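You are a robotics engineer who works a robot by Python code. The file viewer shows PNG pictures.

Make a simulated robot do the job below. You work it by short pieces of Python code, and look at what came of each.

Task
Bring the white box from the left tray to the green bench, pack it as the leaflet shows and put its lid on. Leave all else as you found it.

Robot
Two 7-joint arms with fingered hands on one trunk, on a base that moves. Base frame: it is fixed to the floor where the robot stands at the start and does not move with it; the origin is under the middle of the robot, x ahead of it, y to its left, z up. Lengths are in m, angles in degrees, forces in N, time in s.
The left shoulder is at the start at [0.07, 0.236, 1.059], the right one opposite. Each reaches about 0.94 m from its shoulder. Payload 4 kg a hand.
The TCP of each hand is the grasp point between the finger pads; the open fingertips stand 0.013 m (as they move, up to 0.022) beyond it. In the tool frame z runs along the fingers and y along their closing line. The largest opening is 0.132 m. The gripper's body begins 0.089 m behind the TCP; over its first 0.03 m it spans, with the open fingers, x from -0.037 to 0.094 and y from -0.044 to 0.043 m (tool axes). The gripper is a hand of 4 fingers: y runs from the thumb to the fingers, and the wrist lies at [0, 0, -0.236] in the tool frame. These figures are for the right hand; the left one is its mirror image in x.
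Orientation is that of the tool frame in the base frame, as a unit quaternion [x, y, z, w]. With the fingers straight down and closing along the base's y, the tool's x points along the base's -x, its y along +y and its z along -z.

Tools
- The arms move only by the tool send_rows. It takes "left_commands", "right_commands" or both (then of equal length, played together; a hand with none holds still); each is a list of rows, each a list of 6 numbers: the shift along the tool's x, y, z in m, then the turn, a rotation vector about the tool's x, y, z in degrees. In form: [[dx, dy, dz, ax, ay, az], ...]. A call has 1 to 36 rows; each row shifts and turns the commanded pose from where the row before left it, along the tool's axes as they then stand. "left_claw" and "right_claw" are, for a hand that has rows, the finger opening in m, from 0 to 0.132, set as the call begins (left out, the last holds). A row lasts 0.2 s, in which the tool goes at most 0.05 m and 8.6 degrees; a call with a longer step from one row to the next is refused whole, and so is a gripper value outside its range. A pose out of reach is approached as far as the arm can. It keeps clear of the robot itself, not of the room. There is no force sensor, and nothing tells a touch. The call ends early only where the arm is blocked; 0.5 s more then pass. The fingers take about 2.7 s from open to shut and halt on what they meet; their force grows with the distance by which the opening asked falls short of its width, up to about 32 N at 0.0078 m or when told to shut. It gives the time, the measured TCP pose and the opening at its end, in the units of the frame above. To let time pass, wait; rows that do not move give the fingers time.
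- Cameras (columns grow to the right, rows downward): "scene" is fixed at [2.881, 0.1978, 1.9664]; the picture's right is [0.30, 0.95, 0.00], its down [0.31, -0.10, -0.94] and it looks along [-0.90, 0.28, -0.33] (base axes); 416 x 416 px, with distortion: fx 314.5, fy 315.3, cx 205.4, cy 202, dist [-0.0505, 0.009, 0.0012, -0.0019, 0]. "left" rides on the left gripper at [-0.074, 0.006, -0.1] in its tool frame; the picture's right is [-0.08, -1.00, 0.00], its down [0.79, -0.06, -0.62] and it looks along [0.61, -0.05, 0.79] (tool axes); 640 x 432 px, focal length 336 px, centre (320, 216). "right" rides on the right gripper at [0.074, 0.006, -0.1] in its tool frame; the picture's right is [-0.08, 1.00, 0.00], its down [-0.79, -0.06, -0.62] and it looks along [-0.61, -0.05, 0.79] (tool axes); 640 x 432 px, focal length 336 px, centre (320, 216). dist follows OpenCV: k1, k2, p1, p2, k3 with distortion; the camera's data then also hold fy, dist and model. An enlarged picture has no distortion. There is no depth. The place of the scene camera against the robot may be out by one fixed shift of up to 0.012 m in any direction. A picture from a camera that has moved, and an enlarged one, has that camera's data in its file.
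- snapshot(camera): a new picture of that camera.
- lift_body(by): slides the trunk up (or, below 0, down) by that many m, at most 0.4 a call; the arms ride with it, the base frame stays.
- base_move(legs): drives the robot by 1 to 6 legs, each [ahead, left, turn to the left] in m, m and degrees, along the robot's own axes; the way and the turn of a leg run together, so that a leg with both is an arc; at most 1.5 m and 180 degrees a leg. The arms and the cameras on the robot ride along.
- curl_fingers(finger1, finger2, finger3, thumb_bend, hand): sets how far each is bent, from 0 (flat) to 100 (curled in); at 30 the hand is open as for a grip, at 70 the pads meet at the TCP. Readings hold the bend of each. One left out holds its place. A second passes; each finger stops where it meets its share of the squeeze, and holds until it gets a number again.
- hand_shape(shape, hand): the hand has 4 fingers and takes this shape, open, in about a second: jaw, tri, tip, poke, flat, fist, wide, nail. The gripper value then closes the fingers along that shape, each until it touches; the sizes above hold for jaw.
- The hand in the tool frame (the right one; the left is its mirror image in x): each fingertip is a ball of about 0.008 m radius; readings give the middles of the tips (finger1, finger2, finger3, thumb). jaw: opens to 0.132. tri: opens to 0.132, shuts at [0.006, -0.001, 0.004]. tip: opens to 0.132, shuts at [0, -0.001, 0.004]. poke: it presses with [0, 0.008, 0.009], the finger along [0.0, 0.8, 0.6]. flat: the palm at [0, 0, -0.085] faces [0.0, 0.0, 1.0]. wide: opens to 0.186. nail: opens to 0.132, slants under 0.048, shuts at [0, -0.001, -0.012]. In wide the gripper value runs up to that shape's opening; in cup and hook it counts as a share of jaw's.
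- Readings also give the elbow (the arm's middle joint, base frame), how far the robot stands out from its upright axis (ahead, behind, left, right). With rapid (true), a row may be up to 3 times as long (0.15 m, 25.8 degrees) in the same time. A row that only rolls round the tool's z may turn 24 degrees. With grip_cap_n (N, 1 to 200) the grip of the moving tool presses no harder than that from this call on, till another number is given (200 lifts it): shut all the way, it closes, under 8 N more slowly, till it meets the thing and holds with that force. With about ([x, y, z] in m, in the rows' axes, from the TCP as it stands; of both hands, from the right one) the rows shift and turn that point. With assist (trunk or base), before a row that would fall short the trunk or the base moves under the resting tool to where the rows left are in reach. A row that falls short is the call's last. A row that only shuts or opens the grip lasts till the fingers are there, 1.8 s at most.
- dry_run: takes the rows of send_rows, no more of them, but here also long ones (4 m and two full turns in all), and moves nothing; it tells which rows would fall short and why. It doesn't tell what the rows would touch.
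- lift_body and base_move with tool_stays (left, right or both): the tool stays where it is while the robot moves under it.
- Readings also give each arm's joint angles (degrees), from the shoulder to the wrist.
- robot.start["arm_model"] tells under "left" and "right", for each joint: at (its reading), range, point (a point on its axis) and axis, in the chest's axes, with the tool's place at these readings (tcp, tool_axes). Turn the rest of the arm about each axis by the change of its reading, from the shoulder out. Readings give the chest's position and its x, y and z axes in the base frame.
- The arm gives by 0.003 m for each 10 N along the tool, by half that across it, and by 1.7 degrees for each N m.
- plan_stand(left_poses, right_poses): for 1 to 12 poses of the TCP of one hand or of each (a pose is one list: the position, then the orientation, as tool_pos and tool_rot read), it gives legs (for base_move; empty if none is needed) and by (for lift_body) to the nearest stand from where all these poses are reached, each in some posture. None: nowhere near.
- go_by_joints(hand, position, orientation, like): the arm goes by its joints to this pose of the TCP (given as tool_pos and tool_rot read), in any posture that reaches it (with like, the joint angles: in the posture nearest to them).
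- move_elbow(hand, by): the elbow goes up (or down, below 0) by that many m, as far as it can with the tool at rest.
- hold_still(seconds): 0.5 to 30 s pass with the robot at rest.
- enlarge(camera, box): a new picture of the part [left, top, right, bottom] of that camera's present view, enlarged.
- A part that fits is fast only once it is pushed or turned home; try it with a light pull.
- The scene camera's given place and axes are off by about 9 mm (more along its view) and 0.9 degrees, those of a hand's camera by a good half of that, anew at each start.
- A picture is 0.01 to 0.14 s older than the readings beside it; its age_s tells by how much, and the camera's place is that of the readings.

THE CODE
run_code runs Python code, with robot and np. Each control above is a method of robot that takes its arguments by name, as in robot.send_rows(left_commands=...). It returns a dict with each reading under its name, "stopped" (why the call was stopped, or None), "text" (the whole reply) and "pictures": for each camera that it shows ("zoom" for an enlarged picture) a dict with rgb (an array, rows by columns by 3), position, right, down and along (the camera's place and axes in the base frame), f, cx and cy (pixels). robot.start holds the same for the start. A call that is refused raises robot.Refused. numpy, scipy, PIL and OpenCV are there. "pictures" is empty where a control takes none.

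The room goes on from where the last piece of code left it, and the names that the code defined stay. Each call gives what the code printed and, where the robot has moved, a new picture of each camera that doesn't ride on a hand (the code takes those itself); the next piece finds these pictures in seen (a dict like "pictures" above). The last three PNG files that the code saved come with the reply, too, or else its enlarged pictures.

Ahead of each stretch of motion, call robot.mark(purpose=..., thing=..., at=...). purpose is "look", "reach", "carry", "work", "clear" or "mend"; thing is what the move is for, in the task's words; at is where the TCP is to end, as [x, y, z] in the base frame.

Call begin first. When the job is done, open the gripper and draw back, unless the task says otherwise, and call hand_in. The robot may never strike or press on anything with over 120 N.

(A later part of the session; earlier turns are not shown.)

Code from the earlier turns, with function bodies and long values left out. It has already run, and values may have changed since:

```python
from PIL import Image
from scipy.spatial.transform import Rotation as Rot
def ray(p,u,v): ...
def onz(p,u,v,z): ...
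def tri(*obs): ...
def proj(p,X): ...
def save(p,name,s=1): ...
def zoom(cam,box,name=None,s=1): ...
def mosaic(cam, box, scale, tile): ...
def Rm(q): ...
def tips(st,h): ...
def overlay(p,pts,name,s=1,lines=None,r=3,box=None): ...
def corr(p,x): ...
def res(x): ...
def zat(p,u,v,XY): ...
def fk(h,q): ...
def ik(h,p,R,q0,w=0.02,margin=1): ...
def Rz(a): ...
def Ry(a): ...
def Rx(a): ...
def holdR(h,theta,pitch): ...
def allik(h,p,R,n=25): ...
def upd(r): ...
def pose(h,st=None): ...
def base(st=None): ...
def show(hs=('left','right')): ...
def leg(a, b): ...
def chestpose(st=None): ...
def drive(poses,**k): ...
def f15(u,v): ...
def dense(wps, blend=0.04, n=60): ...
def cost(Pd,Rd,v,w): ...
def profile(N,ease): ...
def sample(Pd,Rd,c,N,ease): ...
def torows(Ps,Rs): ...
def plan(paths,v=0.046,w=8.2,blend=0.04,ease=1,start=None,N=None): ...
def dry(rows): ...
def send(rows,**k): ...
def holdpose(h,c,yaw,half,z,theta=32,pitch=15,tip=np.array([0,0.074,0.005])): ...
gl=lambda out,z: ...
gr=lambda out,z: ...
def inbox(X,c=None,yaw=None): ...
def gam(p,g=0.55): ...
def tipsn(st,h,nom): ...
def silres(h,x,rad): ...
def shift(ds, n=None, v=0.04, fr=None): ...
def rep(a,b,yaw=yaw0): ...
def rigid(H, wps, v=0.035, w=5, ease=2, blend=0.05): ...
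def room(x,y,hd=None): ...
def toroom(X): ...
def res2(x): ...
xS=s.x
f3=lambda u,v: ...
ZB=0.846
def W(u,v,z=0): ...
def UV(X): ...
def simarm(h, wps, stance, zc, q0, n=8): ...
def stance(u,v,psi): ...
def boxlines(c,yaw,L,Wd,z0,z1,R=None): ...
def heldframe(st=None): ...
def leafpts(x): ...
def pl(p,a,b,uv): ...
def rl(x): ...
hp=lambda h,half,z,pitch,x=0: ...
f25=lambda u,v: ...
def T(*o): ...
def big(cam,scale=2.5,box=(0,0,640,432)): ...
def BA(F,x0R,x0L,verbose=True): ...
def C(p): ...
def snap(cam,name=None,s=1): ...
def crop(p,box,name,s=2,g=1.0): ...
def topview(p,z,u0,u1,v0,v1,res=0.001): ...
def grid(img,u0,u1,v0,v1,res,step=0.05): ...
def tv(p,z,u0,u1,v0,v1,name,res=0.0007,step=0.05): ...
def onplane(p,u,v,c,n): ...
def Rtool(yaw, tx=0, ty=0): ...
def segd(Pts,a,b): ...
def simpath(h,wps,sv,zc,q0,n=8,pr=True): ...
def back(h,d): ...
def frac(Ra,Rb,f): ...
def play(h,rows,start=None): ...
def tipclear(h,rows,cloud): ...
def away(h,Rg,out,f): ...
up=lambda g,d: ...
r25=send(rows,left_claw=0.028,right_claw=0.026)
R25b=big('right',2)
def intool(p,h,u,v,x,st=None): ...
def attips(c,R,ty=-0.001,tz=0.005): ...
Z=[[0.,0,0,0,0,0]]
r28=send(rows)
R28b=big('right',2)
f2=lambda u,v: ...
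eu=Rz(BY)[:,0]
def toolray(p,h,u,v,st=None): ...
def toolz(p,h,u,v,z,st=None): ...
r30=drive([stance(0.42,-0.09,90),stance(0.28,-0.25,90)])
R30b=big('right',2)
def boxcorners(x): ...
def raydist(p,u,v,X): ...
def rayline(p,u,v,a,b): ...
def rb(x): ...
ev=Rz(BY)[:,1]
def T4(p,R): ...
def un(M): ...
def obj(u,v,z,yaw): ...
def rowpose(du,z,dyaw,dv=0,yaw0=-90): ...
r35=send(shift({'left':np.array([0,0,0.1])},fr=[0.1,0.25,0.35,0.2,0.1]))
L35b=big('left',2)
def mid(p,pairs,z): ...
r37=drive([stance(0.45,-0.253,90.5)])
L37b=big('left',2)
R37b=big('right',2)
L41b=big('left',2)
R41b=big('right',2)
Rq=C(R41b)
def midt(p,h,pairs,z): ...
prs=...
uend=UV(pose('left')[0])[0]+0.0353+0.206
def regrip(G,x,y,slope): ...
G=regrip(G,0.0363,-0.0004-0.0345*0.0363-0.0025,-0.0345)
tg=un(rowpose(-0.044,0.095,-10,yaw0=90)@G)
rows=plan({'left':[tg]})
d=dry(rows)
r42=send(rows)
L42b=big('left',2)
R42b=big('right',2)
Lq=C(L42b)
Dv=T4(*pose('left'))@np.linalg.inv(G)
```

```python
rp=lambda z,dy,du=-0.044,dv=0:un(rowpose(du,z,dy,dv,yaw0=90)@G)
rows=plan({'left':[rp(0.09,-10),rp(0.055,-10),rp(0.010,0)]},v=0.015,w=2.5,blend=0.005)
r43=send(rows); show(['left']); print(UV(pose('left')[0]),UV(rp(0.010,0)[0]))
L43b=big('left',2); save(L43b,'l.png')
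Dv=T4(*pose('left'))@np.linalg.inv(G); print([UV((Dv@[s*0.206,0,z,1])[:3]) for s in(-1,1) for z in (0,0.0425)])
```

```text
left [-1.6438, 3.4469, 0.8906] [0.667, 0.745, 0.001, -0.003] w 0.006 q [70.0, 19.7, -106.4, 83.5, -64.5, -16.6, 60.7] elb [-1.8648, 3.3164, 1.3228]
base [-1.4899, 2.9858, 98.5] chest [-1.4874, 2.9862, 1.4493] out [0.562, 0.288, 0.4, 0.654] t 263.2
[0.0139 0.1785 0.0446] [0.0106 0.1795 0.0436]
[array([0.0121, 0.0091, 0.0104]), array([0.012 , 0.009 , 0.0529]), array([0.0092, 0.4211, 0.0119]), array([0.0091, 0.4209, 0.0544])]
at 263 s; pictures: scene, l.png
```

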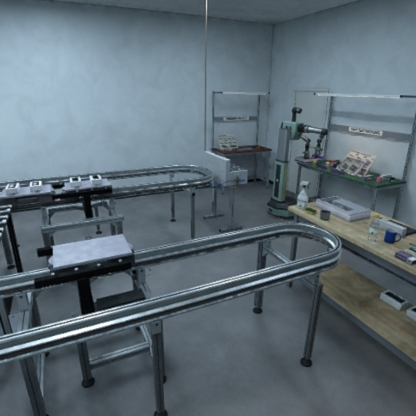

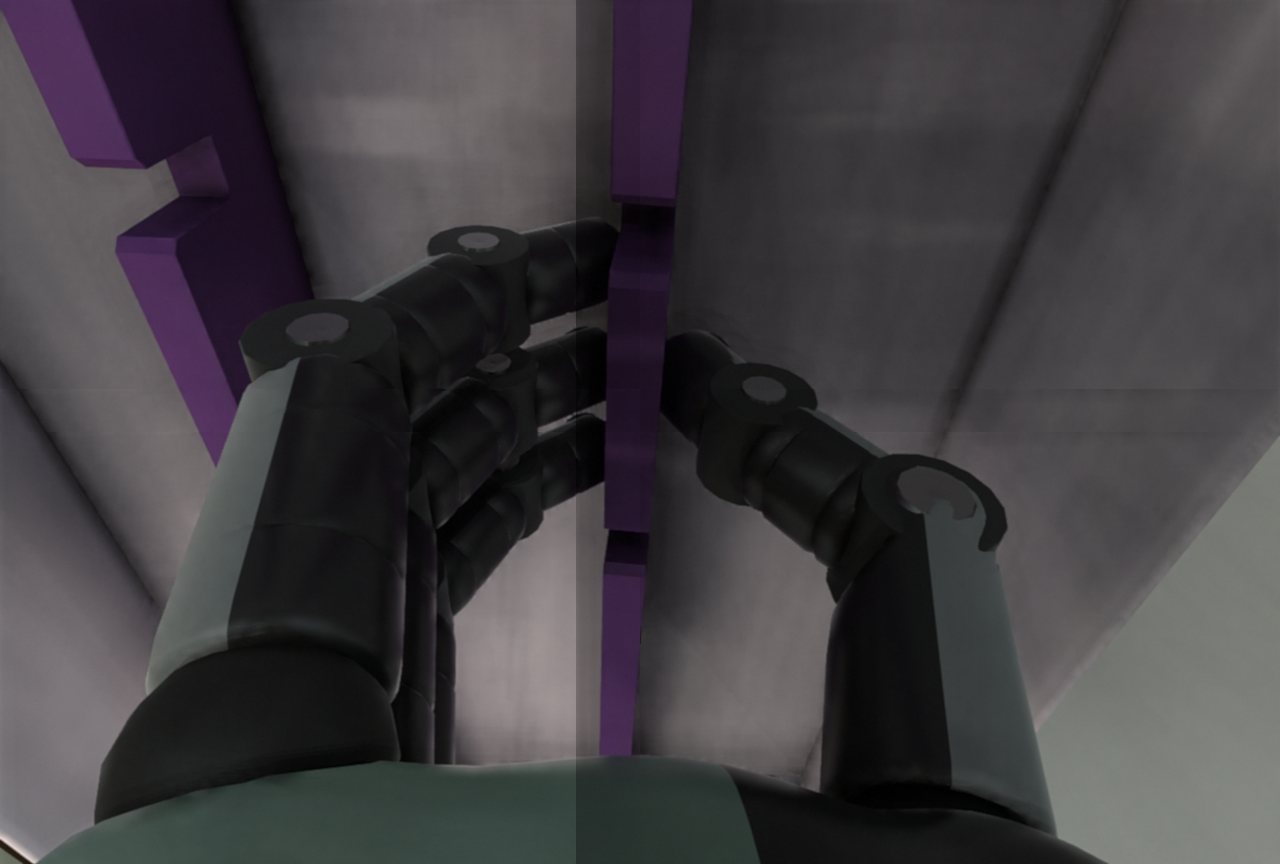

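```python
Lq=C(L43b)
for z in (0.0455,0.0475):
    a=mid(Lq,[((0,10),(63,0)),((72,157),(138,160)),((117,250),(175,250))],z); print(z,a, UV(onz(Lq,72,157,ZB+z))-UV(onz(Lq,138,160,ZB+z)),UV(onz(Lq,219,464,ZB+z)))
print('held',mid(Lq,[((614,0),(693,0)),((612,194),(677,198)),((609,286),(668,288)),((605,528),(649,531)),((604,574),(645,576)),((600,755),(631,755))],0.0536))
print('long2 foot',[UV(onz(Lq,u,v,ZB+0.005))[:2] for u,v in [(227,0),(314,296)]],'floor L',[UV(onz(Lq,u,v,ZB+0.005))[:2] for u,v in [(1124,0),(939,452)]],'floor R',[UV(onz(Lq,u,v,ZB+0.005))[:2] for u,v in [(0,363),(160,615)]],'top L',[UV(onz(Lq,u,v,ZB+0.08))[:2] for u,v in [(1279,435),(1040,724)]])
```

```text
0.0455 [[0.0979 0.1168]
 [0.0969 0.137 ]
 [0.0966 0.152 ]] [ 0.01 -0.    0.  ] [0.1006 0.2001 0.0455]
0.0475 [[0.0964 0.1165]
 [0.0954 0.1364]
 [0.0951 0.1511]] [ 0.0099 -0.      0.    ] [0.099  0.1983 0.0475]
held [[0.013  0.1116]
 [0.0129 0.1363]
 [0.0132 0.1511]
 [0.0131 0.2078]
 [0.0132 0.2228]
 [0.0133 0.3069]]
long2 foot [array([0.0917, 0.1198]), array([0.0909, 0.1807])] floor L [array([-0.0763,  0.1122]), array([-0.077 ,  0.2228])] floor R [array([0.1774, 0.2038]), array([0.1778, 0.3102])] top L [array([-0.0776,  0.1569]), array([-0.0764,  0.2358])]
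at 263 s; pictures: none, as the robot has not moved
```

```python
r44=send({'left_commands':shift({'left':-eu*0.003+np.array([0,0,-0.004])},n=1)['left_commands']+shift({'left':np.array([0,0,-0.005])},n=2)['left_commands']}); print(UV(pose('left')[0]))
L44=snap('left'); Lq=C(L44); 
robot.mark(purpose='clear',thing='long divider',at=(pose('left')[0]+[0,0,0.1]).tolist())
r45=upd(robot.send_rows(left_commands=Z,left_claw=0.028)); print(UV(pose('left')[0]),r45['left_grip_width'])
r46=send(shift({'left':np.array([0,0,0.1])},fr=[0.1,0.25,0.35,0.2,0.1])); print(UV(pose('left')[0]))
L46b=big('left',2); save(L46b,'l.png')
```

```text
[0.0112 0.1781 0.037 ]
[0.0107 0.1777 0.0345] 0.0283
[0.0112 0.1799 0.1367]
at 267 s; pictures: scene, l.png
```

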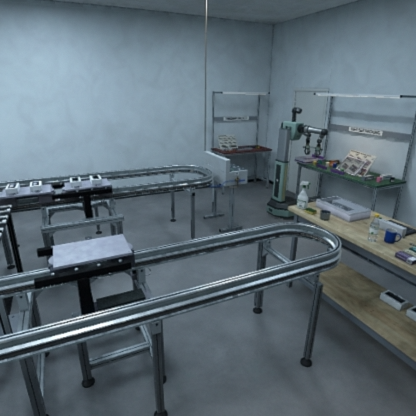

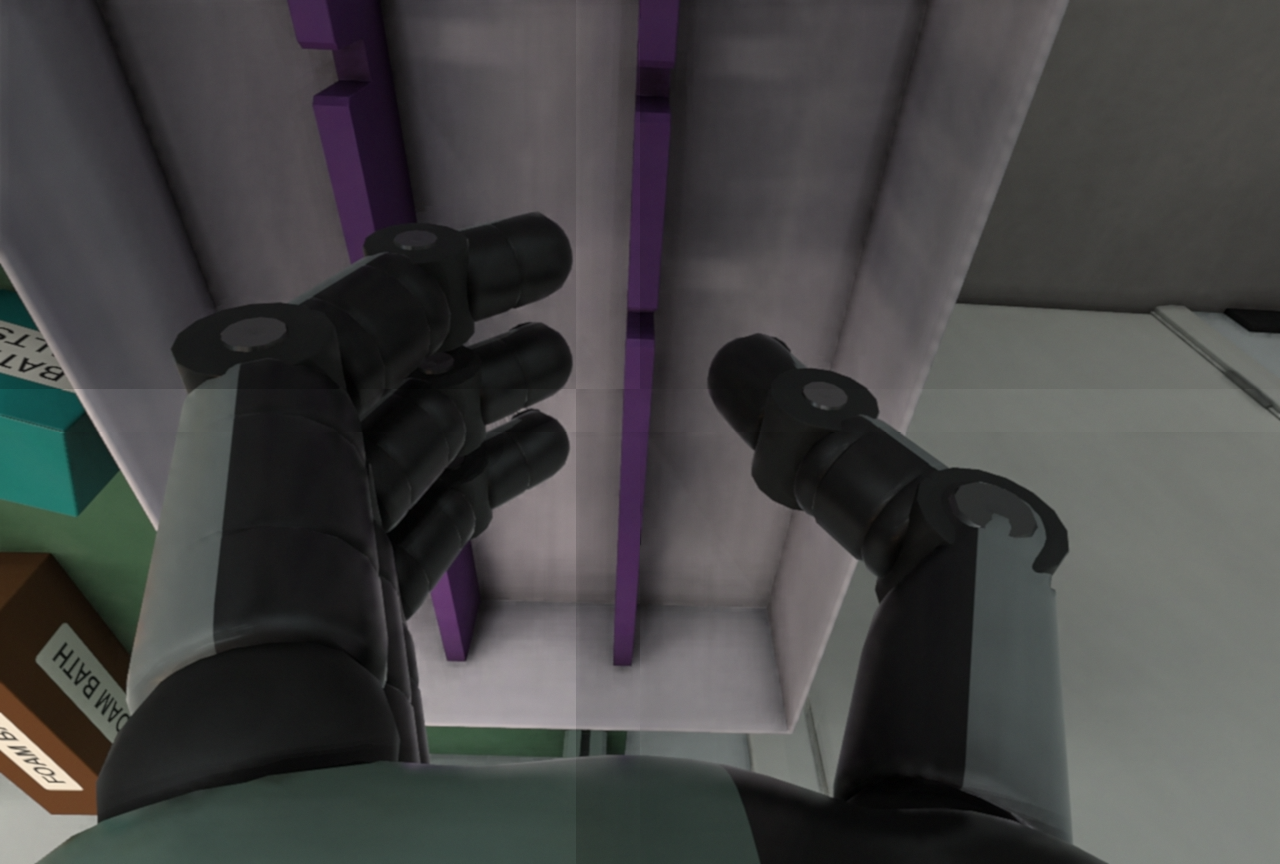

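```python
Lq=C(L46b)
for z in (0.0455,0.047):
    print(z,'inner',mid(Lq,[((288,0),(327,0)),((297,42),(333,43)),((314,102),(350,104)),((445,661),(466,661))],z).tolist())
    print(z,'outer',mid(Lq,[((640,0),(679,0)),((638,63),(675,65)),((635,111),(670,113)),((628,310),(657,311)),((626,343),(654,344)),((613,665),(632,666))],z).tolist())
print('top L',[UV(onz(Lq,u,v,ZB+0.08))[:2] for u,v in [(1069,0),(905,440),(791,733)]],'top R',[UV(onz(Lq,u,v,ZB+0.08))[:2] for u,v in [(0,262),(157,530)]],UV(onz(Lq,428,727,ZB+0.08)))
Rq=C(R42b)
print(midt(Rq,'right',[((510,0),(599,0)),((622,772),(655,772))],-0.011))
zs=zoom('right',[270,0,377,72]); zs['cam']='right'; Image.fromarray(gam(zs,0.8)).resize((1280,864)).save('a.png')
zs2=zoom('right',[270,200,420,400]); zs2['cam']='right'; Image.fromarray(gam(zs2,0.8)).resize((1280,864)).save('b.png')
```

```text
0.0455 inner [[0.09744563094777867, 0.12674650242466579], [0.09794174141512776, 0.13626154457365156], [0.09695912012515243, 0.15091259620466152], [0.09641892171253673, 0.4221173146704442]]
0.0455 outer [[0.007780927836515357, 0.12262108440836383], [0.007649539891675499, 0.137166690559934], [0.008033516503688996, 0.14914547229777464], [0.007826511282747228, 0.2111914300382759], [0.00807492336455178, 0.2240726756182234], [0.00823900730550486, 0.4223422428582968]]
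0.047 inner [[0.09682765126377466, 0.12656609074970615], [0.09732009479184203, 0.13601080363914442], [0.09634473642584088, 0.15055356383048818], [0.0958085308231123, 0.41975370609610485]]
0.047 outer [[0.007825693737722975, 0.12247116525144727], [0.00769527693065958, 0.1369092593505969], [0.008076415426941737, 0.14879950140183268], [0.007870940259538682, 0.21038685410438823], [0.008117516234103556, 0.22317288954763836], [0.008280387368861037, 0.419976971755021]]
top L [array([-0.0778,  0.1152]), array([-0.0781,  0.2355]), array([-0.0761,  0.4232])] top R [array([0.1803, 0.1861]), array([0.1798, 0.2892])] [0.1029 0.4254 0.08  ]
(array([[ 0.0615, -0.0003],
       [-0.1244, -0.0054]]), [np.float64(0.0104), np.float64(0.0094)])
at 267 s; pictures: a.png, b.png
```

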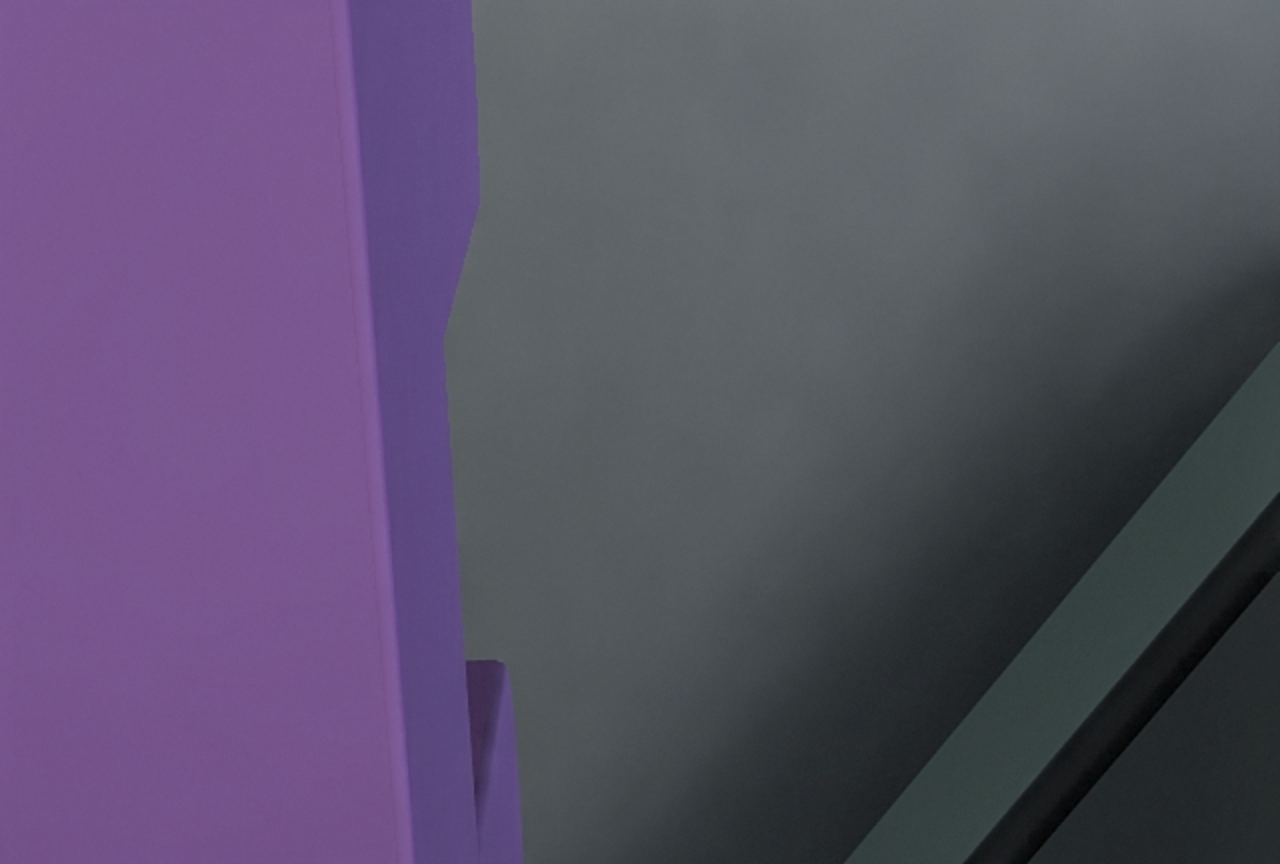

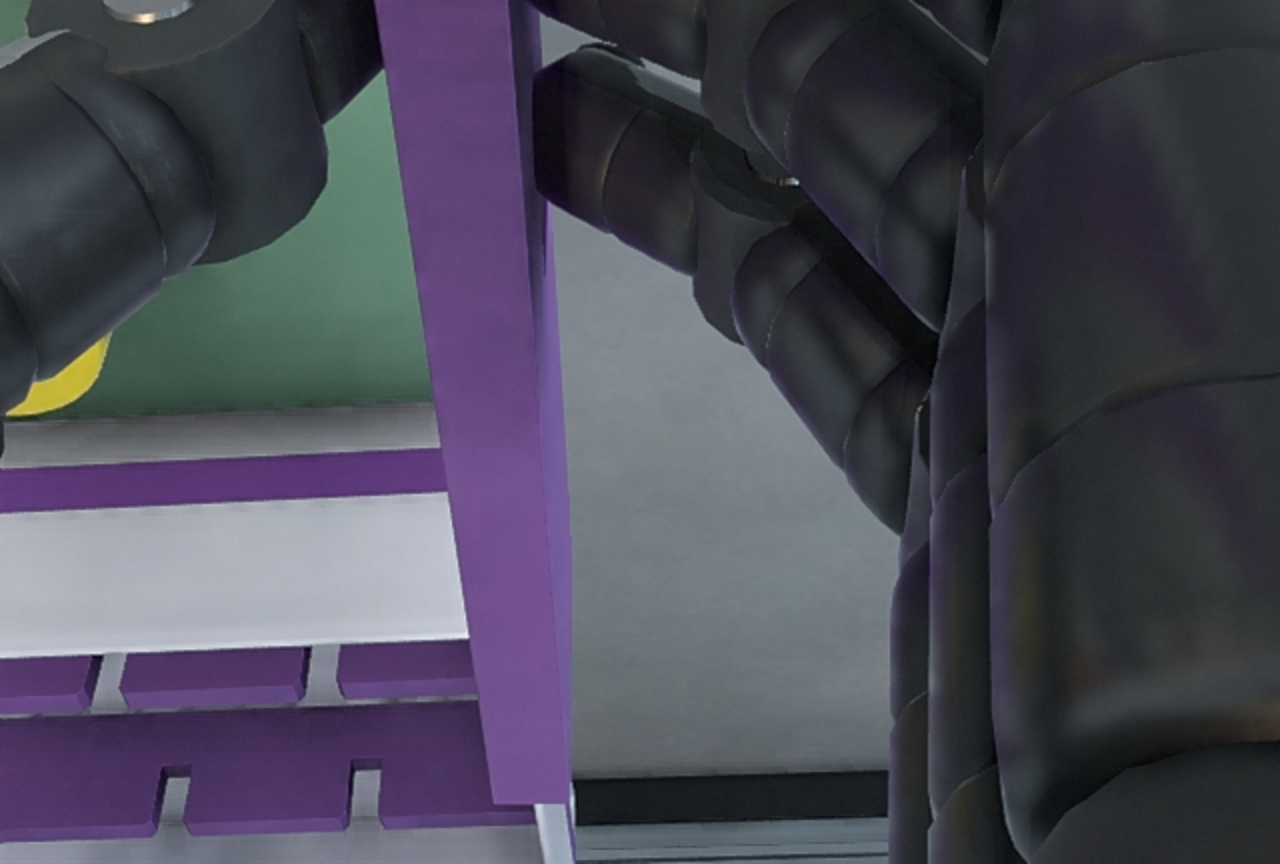

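```python
zq=C(zs)
tp=[toolz(zq,'right',*f2(u,v),-0.011) for u,v in [(346,0),(408,862)]]; bt=[toolz(zq,'right',*f2(u,v),0.028) for u,v in [(470,0),(480,200),(513,700),(522,862)]]; st_=[toolz(zq,'right',*f2(u,v),0.009) for u,v in [(444,335),(477,820)]]
print(tp,bt,st_)
lin=lambda P,x:P[0][1]+(x-P[0][0])*(P[1][1]-P[0][1])/(P[1][0]-P[0][0])
print([np.degrees(np.arctan((b[1]-lin(tp,b[0]))/0.039)) for b in bt])
```

```text
[array([ 0.0614,  0.0047, -0.011 ]), array([ 0.0454,  0.0043, -0.011 ])] [array([0.058 , 0.0057, 0.028 ]), array([0.0532, 0.0055, 0.028 ]), array([0.04  , 0.0052, 0.028 ]), array([0.0353, 0.0051, 0.028 ])] [array([0.0526, 0.0051, 0.009 ]), array([0.0413, 0.0048, 0.009 ])]
[np.float64(1.520766868102265), np.float64(1.4699792008528074), np.float64(1.6878351086708538), np.float64(1.6878059479805394)]
at 267 s; pictures: none, as the robot has not moved
```

```python
def divG(x,y,ztop,slope,roll=0,pitch=0):
    R=Rz(np.degrees(np.arctan(slope)))@np.diag([1.,-1,-1])@Ry(pitch)@Rx(roll); top=np.array([x,y,ztop])
    return np.linalg.inv(T4(top-R[:,2]*0.0425,R))
G=divG(0.0026,-0.0019,-0.011,0.0274,roll=-1.6); print(np.linalg.inv(G)[:3,3])
sp=lambda v,z,yaw=0,u=0.0518:un(obj(u,v,z,yaw)@G)
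OBS=(W(-0.097,0.30,0.22),Rtool(-48))
rows=plan({'left':[OBS],'right':[sp(0.2155,0.10,-15)]}); d=dry(rows)
assert 'every row is in reach' in d['text']
robot.mark(purpose='carry',thing='short divider',at=sp(0.2155,0.004)[0].tolist())
r47=send(rows,left_claw=0.132); show(); print(UV(pose('right')[0]),UV(sp(0.2155,0.10,-15)[0]))
L47b=big('left',2);R47b=big('right',2); save(L47b,'l.png');save(R47b,'r.png')
```

```text
[ 0.0026 -0.0007  0.0315]
18 rows: every row is in reach
left fingertips at the last pose, as now bent (base frame): [[-1.802, 3.55, 1.059], [-1.785, 3.535, 1.059], [-1.767, 3.52, 1.058], [-1.755, 3.57, 1.06]]
right fingertips at the last pose, as now bent (base frame): [[-1.594, 3.475, 0.973], [-1.617, 3.478, 0.973], [-1.639, 3.482, 0.973], [-1.614, 3.5, 0.974]]
left [-1.7704, 3.5511, 1.0636] [0.94, -0.341, 0.001, 0.003] w 0.1319 q [101.0, 24.4, -124.3, 80.6, -62.3, 14.6, -81.7] elb [-1.8957, 3.3196, 1.4986]
right [-1.6163, 3.4871, 0.9792] [0.999, -0.048, 0.002, -0.016] w 0.0043 q [84.2, -2.8, -112.8, 72.2, -66.7, -0.9, 0.4] elb [-1.3619, 3.4148, 1.4045]
base [-1.4899, 2.9857, 98.5] chest [-1.4909, 2.9886, 1.453] out [0.682, 0.288, 0.442, 0.298] t 271.5
[0.0466 0.2145 0.1332] [0.0489 0.2146 0.1314]
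at 272 s; pictures: scene, l.png, r.png
```

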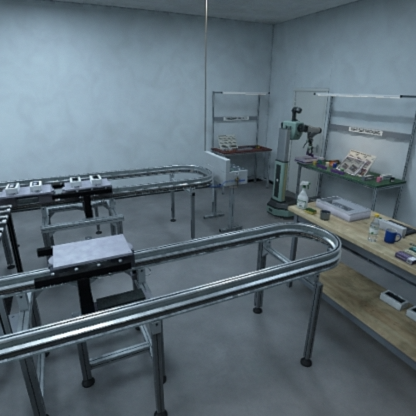

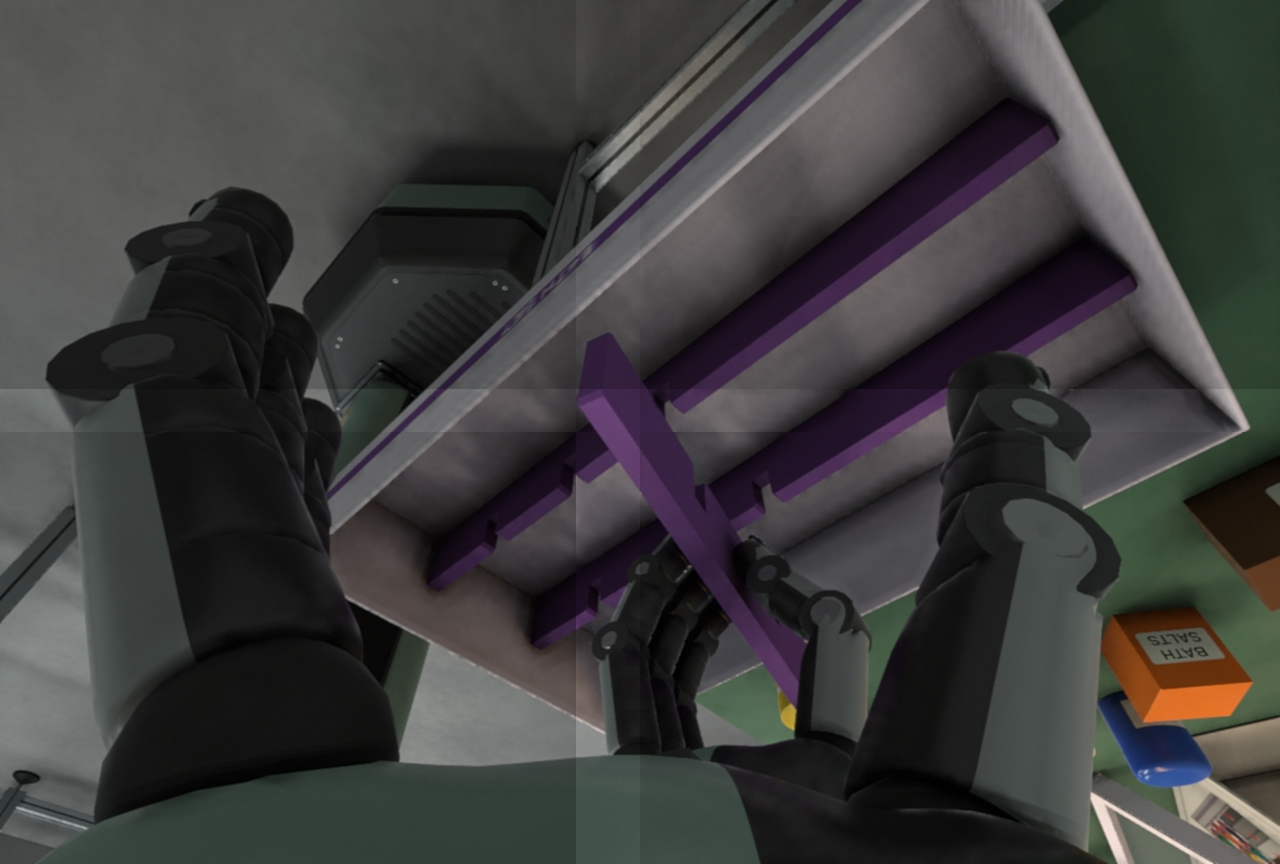

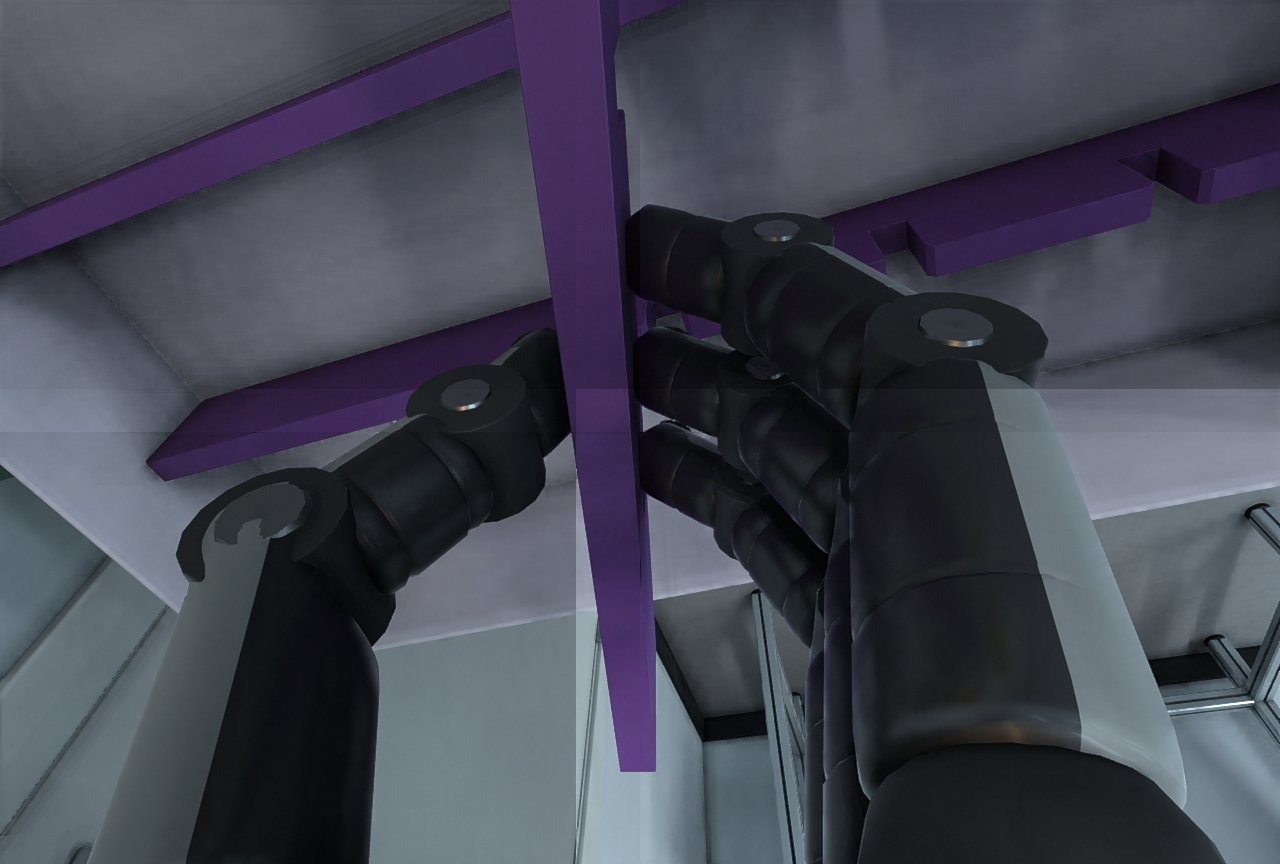

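```python
def divlines(M,kind):
    t=0.005;c=0.002;sw=0.0057;H0,H1=0.0025,0.0425;Hm=0.0225
    if kind=='short':
        Lh=0.125; pts=[(-Lh,H0+c),(-Lh+c,H0)]
        for s in(-0.044,0.044): pts+=[(s-sw-c,H0),(s-sw,H0+c),(s-sw,Hm),(s+sw,Hm),(s+sw,H0+c),(s+sw+c,H0)]
        pts+=[(Lh-c,H0),(Lh,H0+c),(Lh,H1-c),(Lh-c,H1),(-Lh+c,H1),(-Lh,H1-c),(-Lh,H0+c)]
    else:
        Lh=0.2065; pts=[(-Lh,H1-c),(-Lh+c,H1)]
        for s in(-0.143,-0.0712,0.0006): pts+=[(s-sw-c,H1),(s-sw,H1-c),(s-sw,Hm),(s+sw,Hm),(s+sw,H1-c),(s+sw+c,H1)]
        pts+=[(Lh-c,H1),(Lh,H1-c),(Lh,H0),(-Lh,H0),(-Lh,H1-c)]
    f=lambda x,y,z:(M@[x,y,z,1])[:3]
    return [[f(x,y,z) for x,z in pts] for y in(-t,t)]+[[f(x,-t,z),f(x,t,z)] for x,z in pts]
def model(held=None,extra=[]):
    Ls=divlines(obj(0.0078,0.2147,0.0035,90),'long')+divlines(obj(0.0965,0.2147,0.0035,90),'long')
    c=boxcorners([0.0513,0.2158,0,0.4212,0.258,0.08]); Ls.append([c[k] for k in('fl','fr','br','bl','fl')])
    if held: Ls+=divlines(T4(*pose(held))@np.linalg.inv(G),'short')
    return Ls+extra
def zc_(cam,box):
    p=zoom(cam,box); p['cam']=cam; return C(p)
def ov(p,lines,name,s=2,g=0.6):
    q=dict(p); q['rgb']=gam(p,g); overlay(q,[],name,s,lines=lines)
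zq=zc_('left',[240,150,440,285]); ov(zq,model('right'),'a.png')
ov(C(R47b),model('right'),'b.png',1)
```

```text
at 272 s; pictures: a.png, b.png
```

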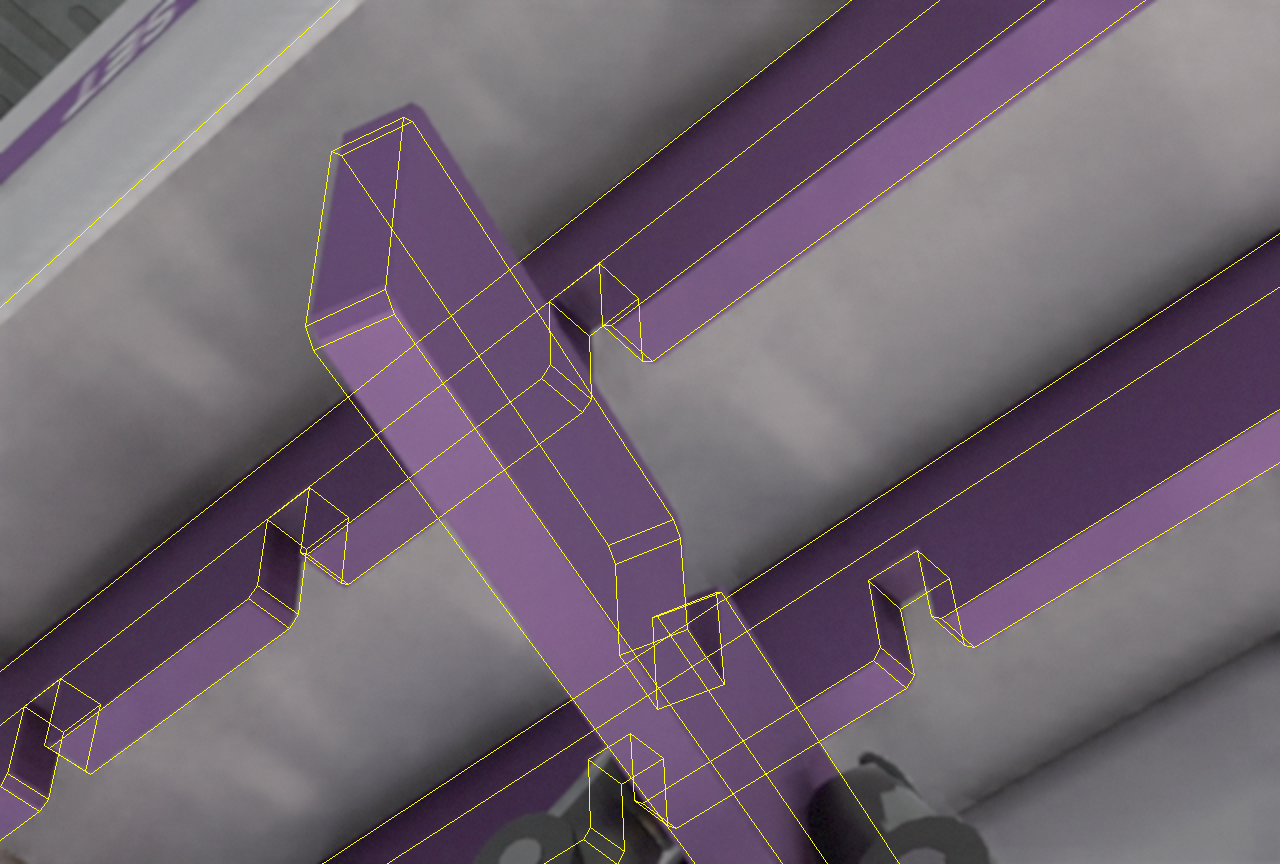

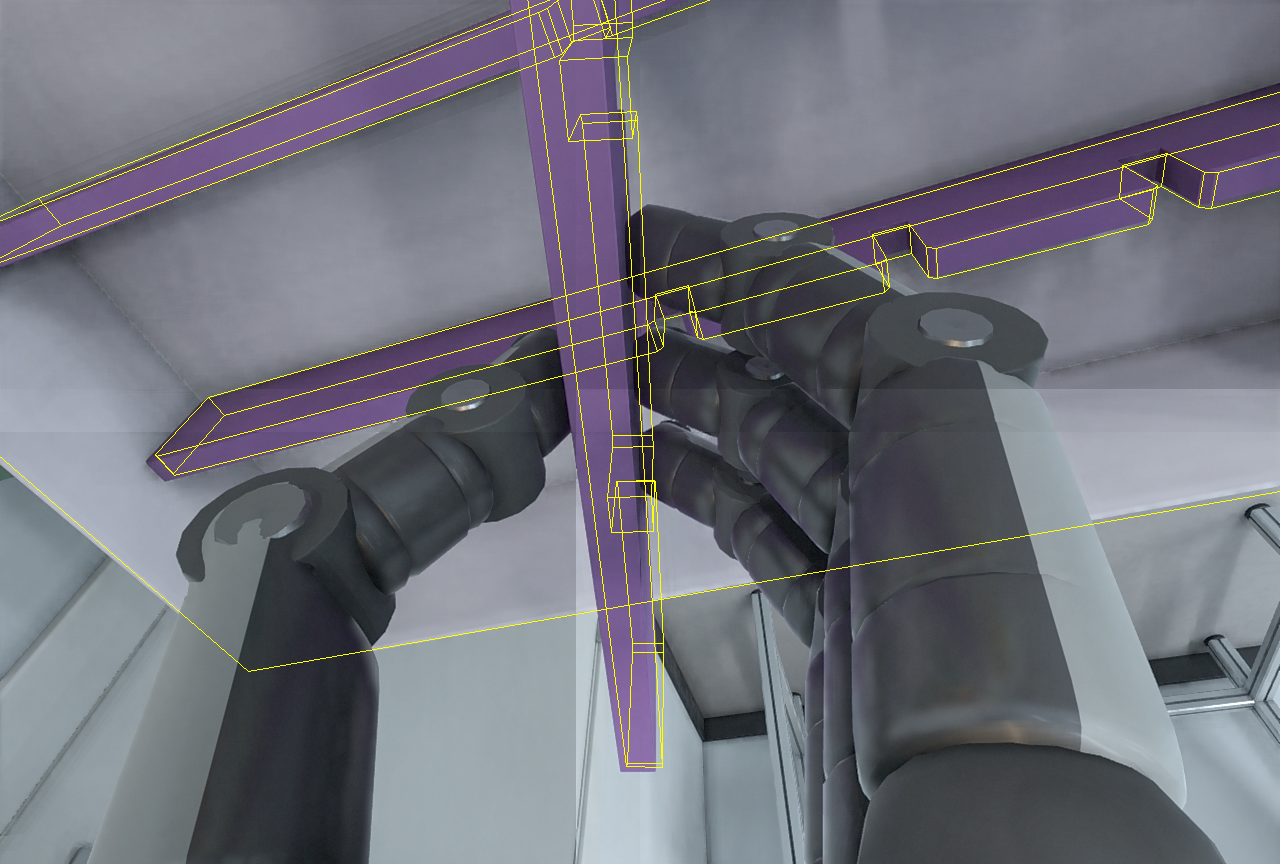

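```python
def camT(p): return T4(np.array(p['position']),np.array([p['right'],p['down'],p['along']]).T)
CT={}
for h,prs_ in (('right',[(R47b,r47),(R42b,r42),(R37b,r37),(R30b,r30),(R28b,r28),(R25b,r25)]),('left',[(L47b,r47),(L46b,r46),(L43b,r43),(L42b,r42),(L37b,r37),(L35b,r35)])):
    Ms=[np.linalg.inv(T4(*pose(h,s_)))@camT(C(p)) for p,s_ in prs_]; print(np.array([M[:3,3] for M in Ms]).std(0))
    CT[h]=T4(np.mean([M[:3,3] for M in Ms],0),Rot.from_matrix([M[:3,:3] for M in Ms]).mean().as_matrix())
def toolray(p,h,u,v,st=None):
    d=CT[h][:3,:3]@np.array([(u-p['cx'])/p['f'],(v-p['cy'])/p['f'],1]); return CT[h][:3,3],d/np.linalg.norm(d)
def ppose(p):  # precise tool pose from a picture's camera data
    return un(camT(C(p))@np.linalg.inv(CT[p['cam']]))
m,wd=midt(R47b,'right',[((510,0),(599,0)),((621,771),(655,771))],-0.011); print(m,wd)
print([toolz(zs,'right',*f2(u,v),0.009) for u,v in [(444,335),(477,820)]])
sl=(m[0,1]-m[1,1])/(m[0,0]-m[1,0]); G=divG(0.0022,m[0,1]+sl*(0.0022-m[0,0]),-0.0105,sl,roll=-1.6); print(np.linalg.inv(G)[:3,3])
rows=plan({'right':[sp(0.2155,0.07,-15,0.0513),sp(0.2155,0.052,0)]},v=0.014,w=4,blend=0.004); 
r48=send(rows); show(['right']); print(UV(pose('right')[0]),UV(sp(0.2155,0.052,0)[0]))
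zq=zc_('left',[240,150,440,285]); ov(zq,model('right'),'a.png')
R48b=big('right',2); ov(C(R48b),model('right'),'b.png',1)
```

```text
[0.0005 0.0009 0.0008]
[0.0008 0.0014 0.0009]
[[ 0.0623 -0.0006]
 [-0.1222 -0.0054]] [np.float64(0.0103), np.float64(0.0096)]
[array([0.0532, 0.0047, 0.009 ]), array([0.0419, 0.0045, 0.009 ])]
[ 0.0022 -0.001   0.032 ]
right [-1.6136, 3.4875, 0.929] [0.996, 0.083, -0.001, -0.013] w 0.0043 q [80.8, -4.8, -118.8, 67.4, -60.1, 0.1, -15.9] elb [-1.3694, 3.4111, 1.3831]
base [-1.4899, 2.9857, 98.5] chest [-1.4907, 2.9886, 1.4529] out [0.682, 0.288, 0.441, 0.297] t 273.8
[0.0493 0.2146 0.083 ] [0.0497 0.2136 0.0839]
at 274 s; pictures: scene, a.png, b.png
```

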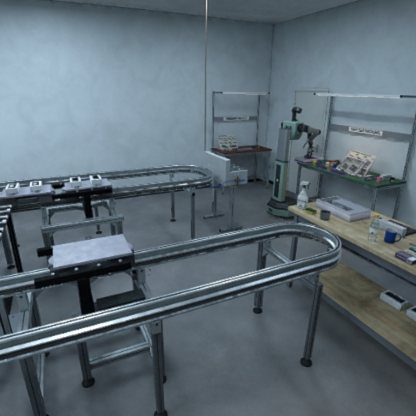

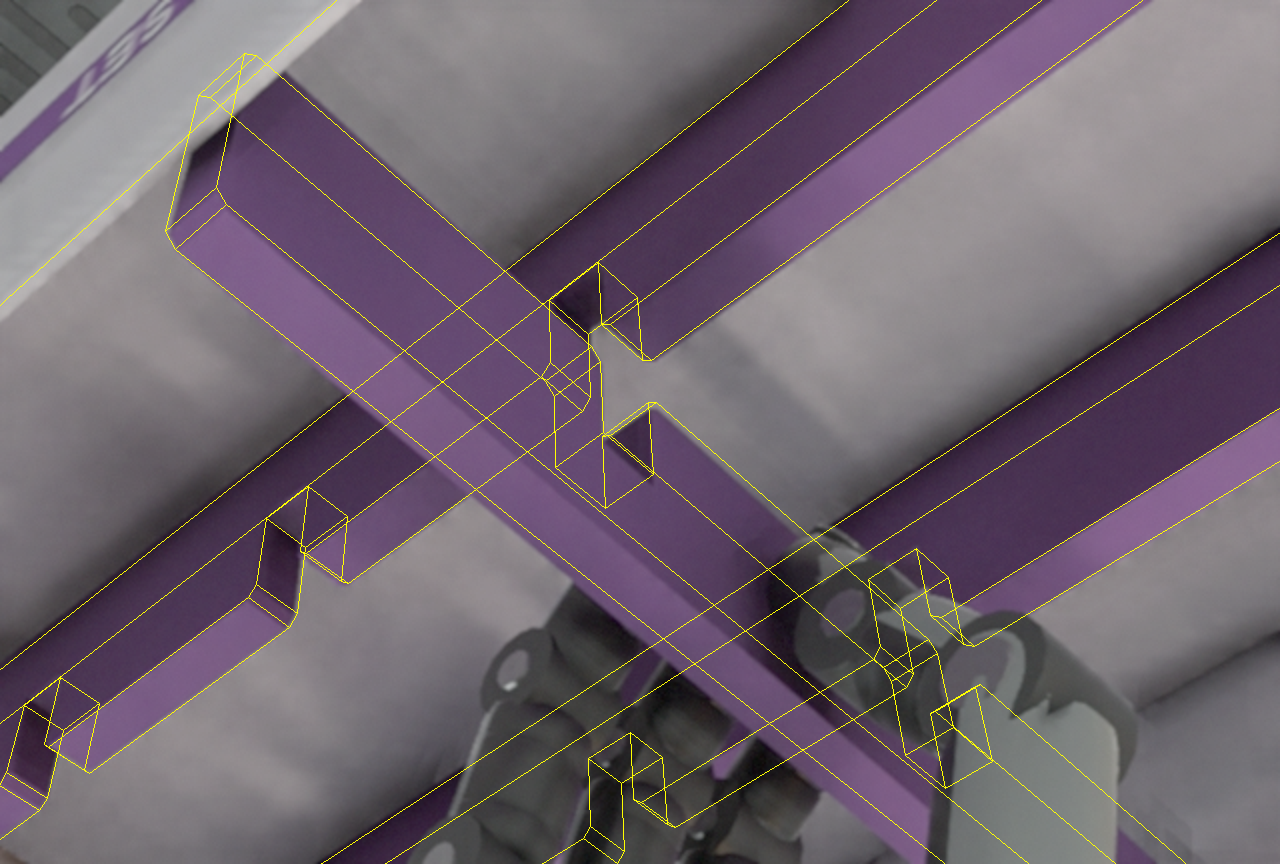

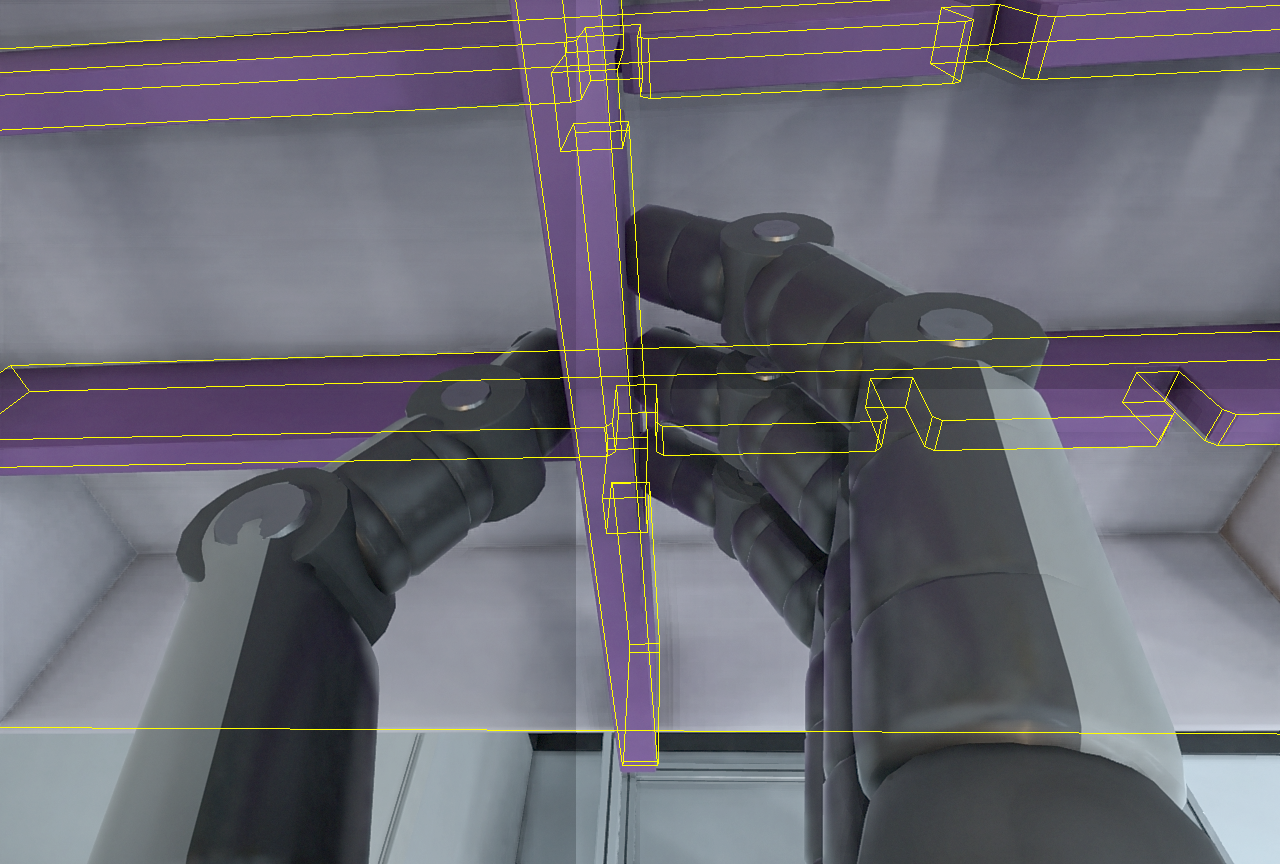

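```python
def seq(h,ds):
    return {h+'_commands':sum([shift({h:np.array(d,float)},n=1)[h+'_commands'] for d in ds],[])}
dz=lambda z:np.array([0,0,z])
robot.mark(purpose='work',thing='short divider',at=sp(0.2155,0.004)[0].tolist())
r49=send(seq('right',[-ev*0.0008+eu*0.0003+dz(-0.003),dz(-0.004),dz(-0.005),dz(-0.007),dz(-0.009),dz(-0.009),dz(-0.007),dz(-0.004)])); show(['right']); print(UV(pose('right')[0]))
zq=zc_('left',[200,100,460,276]); ov(zq,model('right'),'a.png')
R49=snap('right','r.png',1.5)
```

```text
right [-1.613, 3.487, 0.8943] [0.997, 0.08, 0.001, -0.015] w 0.0069 q [76.5, -7.1, -121.1, 60.6, -57.6, 0.2, -18.9] elb [-1.383, 3.4013, 1.3555]
base [-1.4898, 2.9857, 98.5] chest [-1.4901, 2.9845, 1.4527] out [0.68, 0.288, 0.439, 0.299] t 275.8
[0.0499 0.214  0.0483]
at 276 s; pictures: scene, a.png, r.png
```

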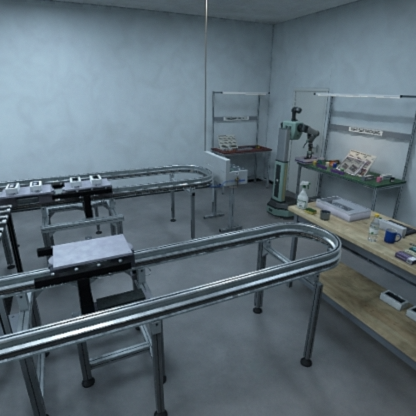

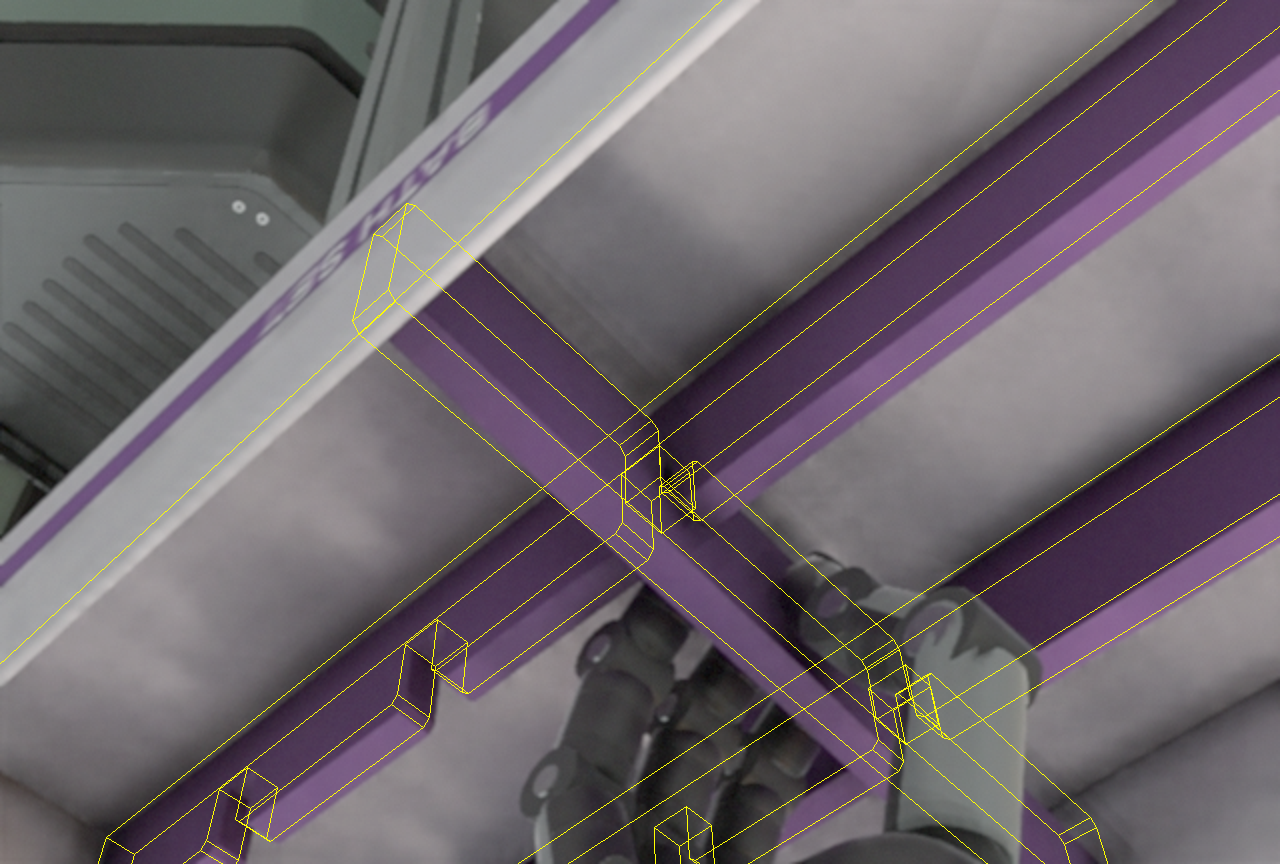

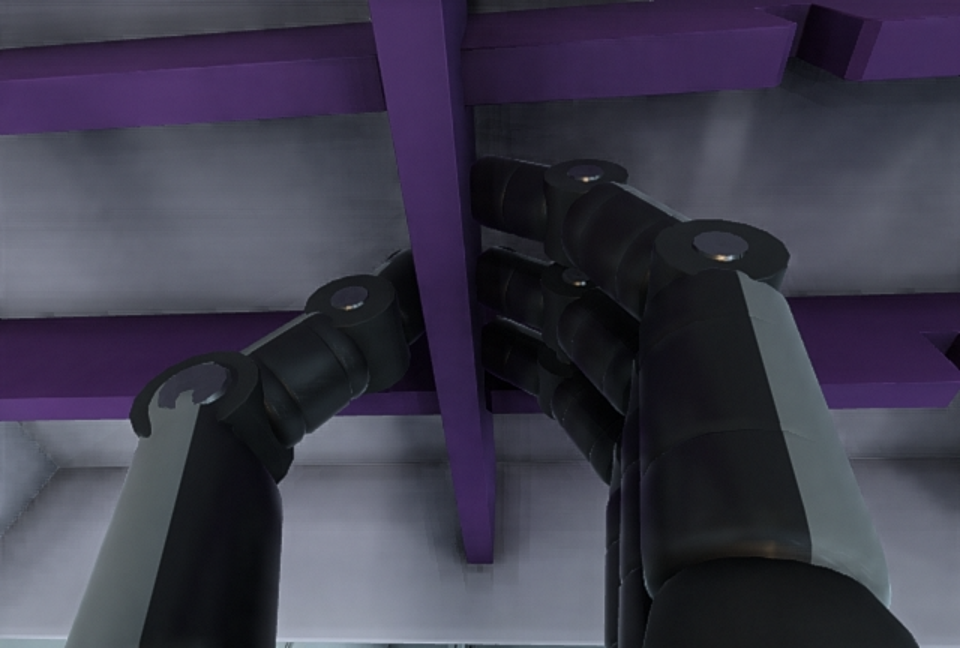

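```python
L49b=big('left',2);R49b=big('right',2)
ov(C(L49b),model('right'),'a.png',1); ov(C(R49b),model('right'),'b.png',1)
print(r49['right_fingertips'],r49['text'][-300:])
z49=corr(zoom('scene',[290,140,335,185],'z1.png',2.5),xS)
```

```text
[[0.0235, 0.0112, 0.0038], [0.0006, 0.0097, 0.0037], [-0.0224, 0.0103, 0.0055], [0.0003, -0.0112, 0.0029]]  the tool's z of: [270.0, -170.0]
trunk travel left (down, up): [-0.929, 0.011]
robot x, y, heading: [-1.4898, 2.9857, 98.5]
stands out: [0.68, 0.288, 0.439, 0.299]
chest position: [-1.4901, 2.9845, 1.4527]
chest axes: [[-0.1467, 0.9892, -0.0012], [-0.9892, -0.1467, -0.0007], [-0.0008, 0.0011, 1.0]]
at 276 s; pictures: a.png, b.png, z1.png
```

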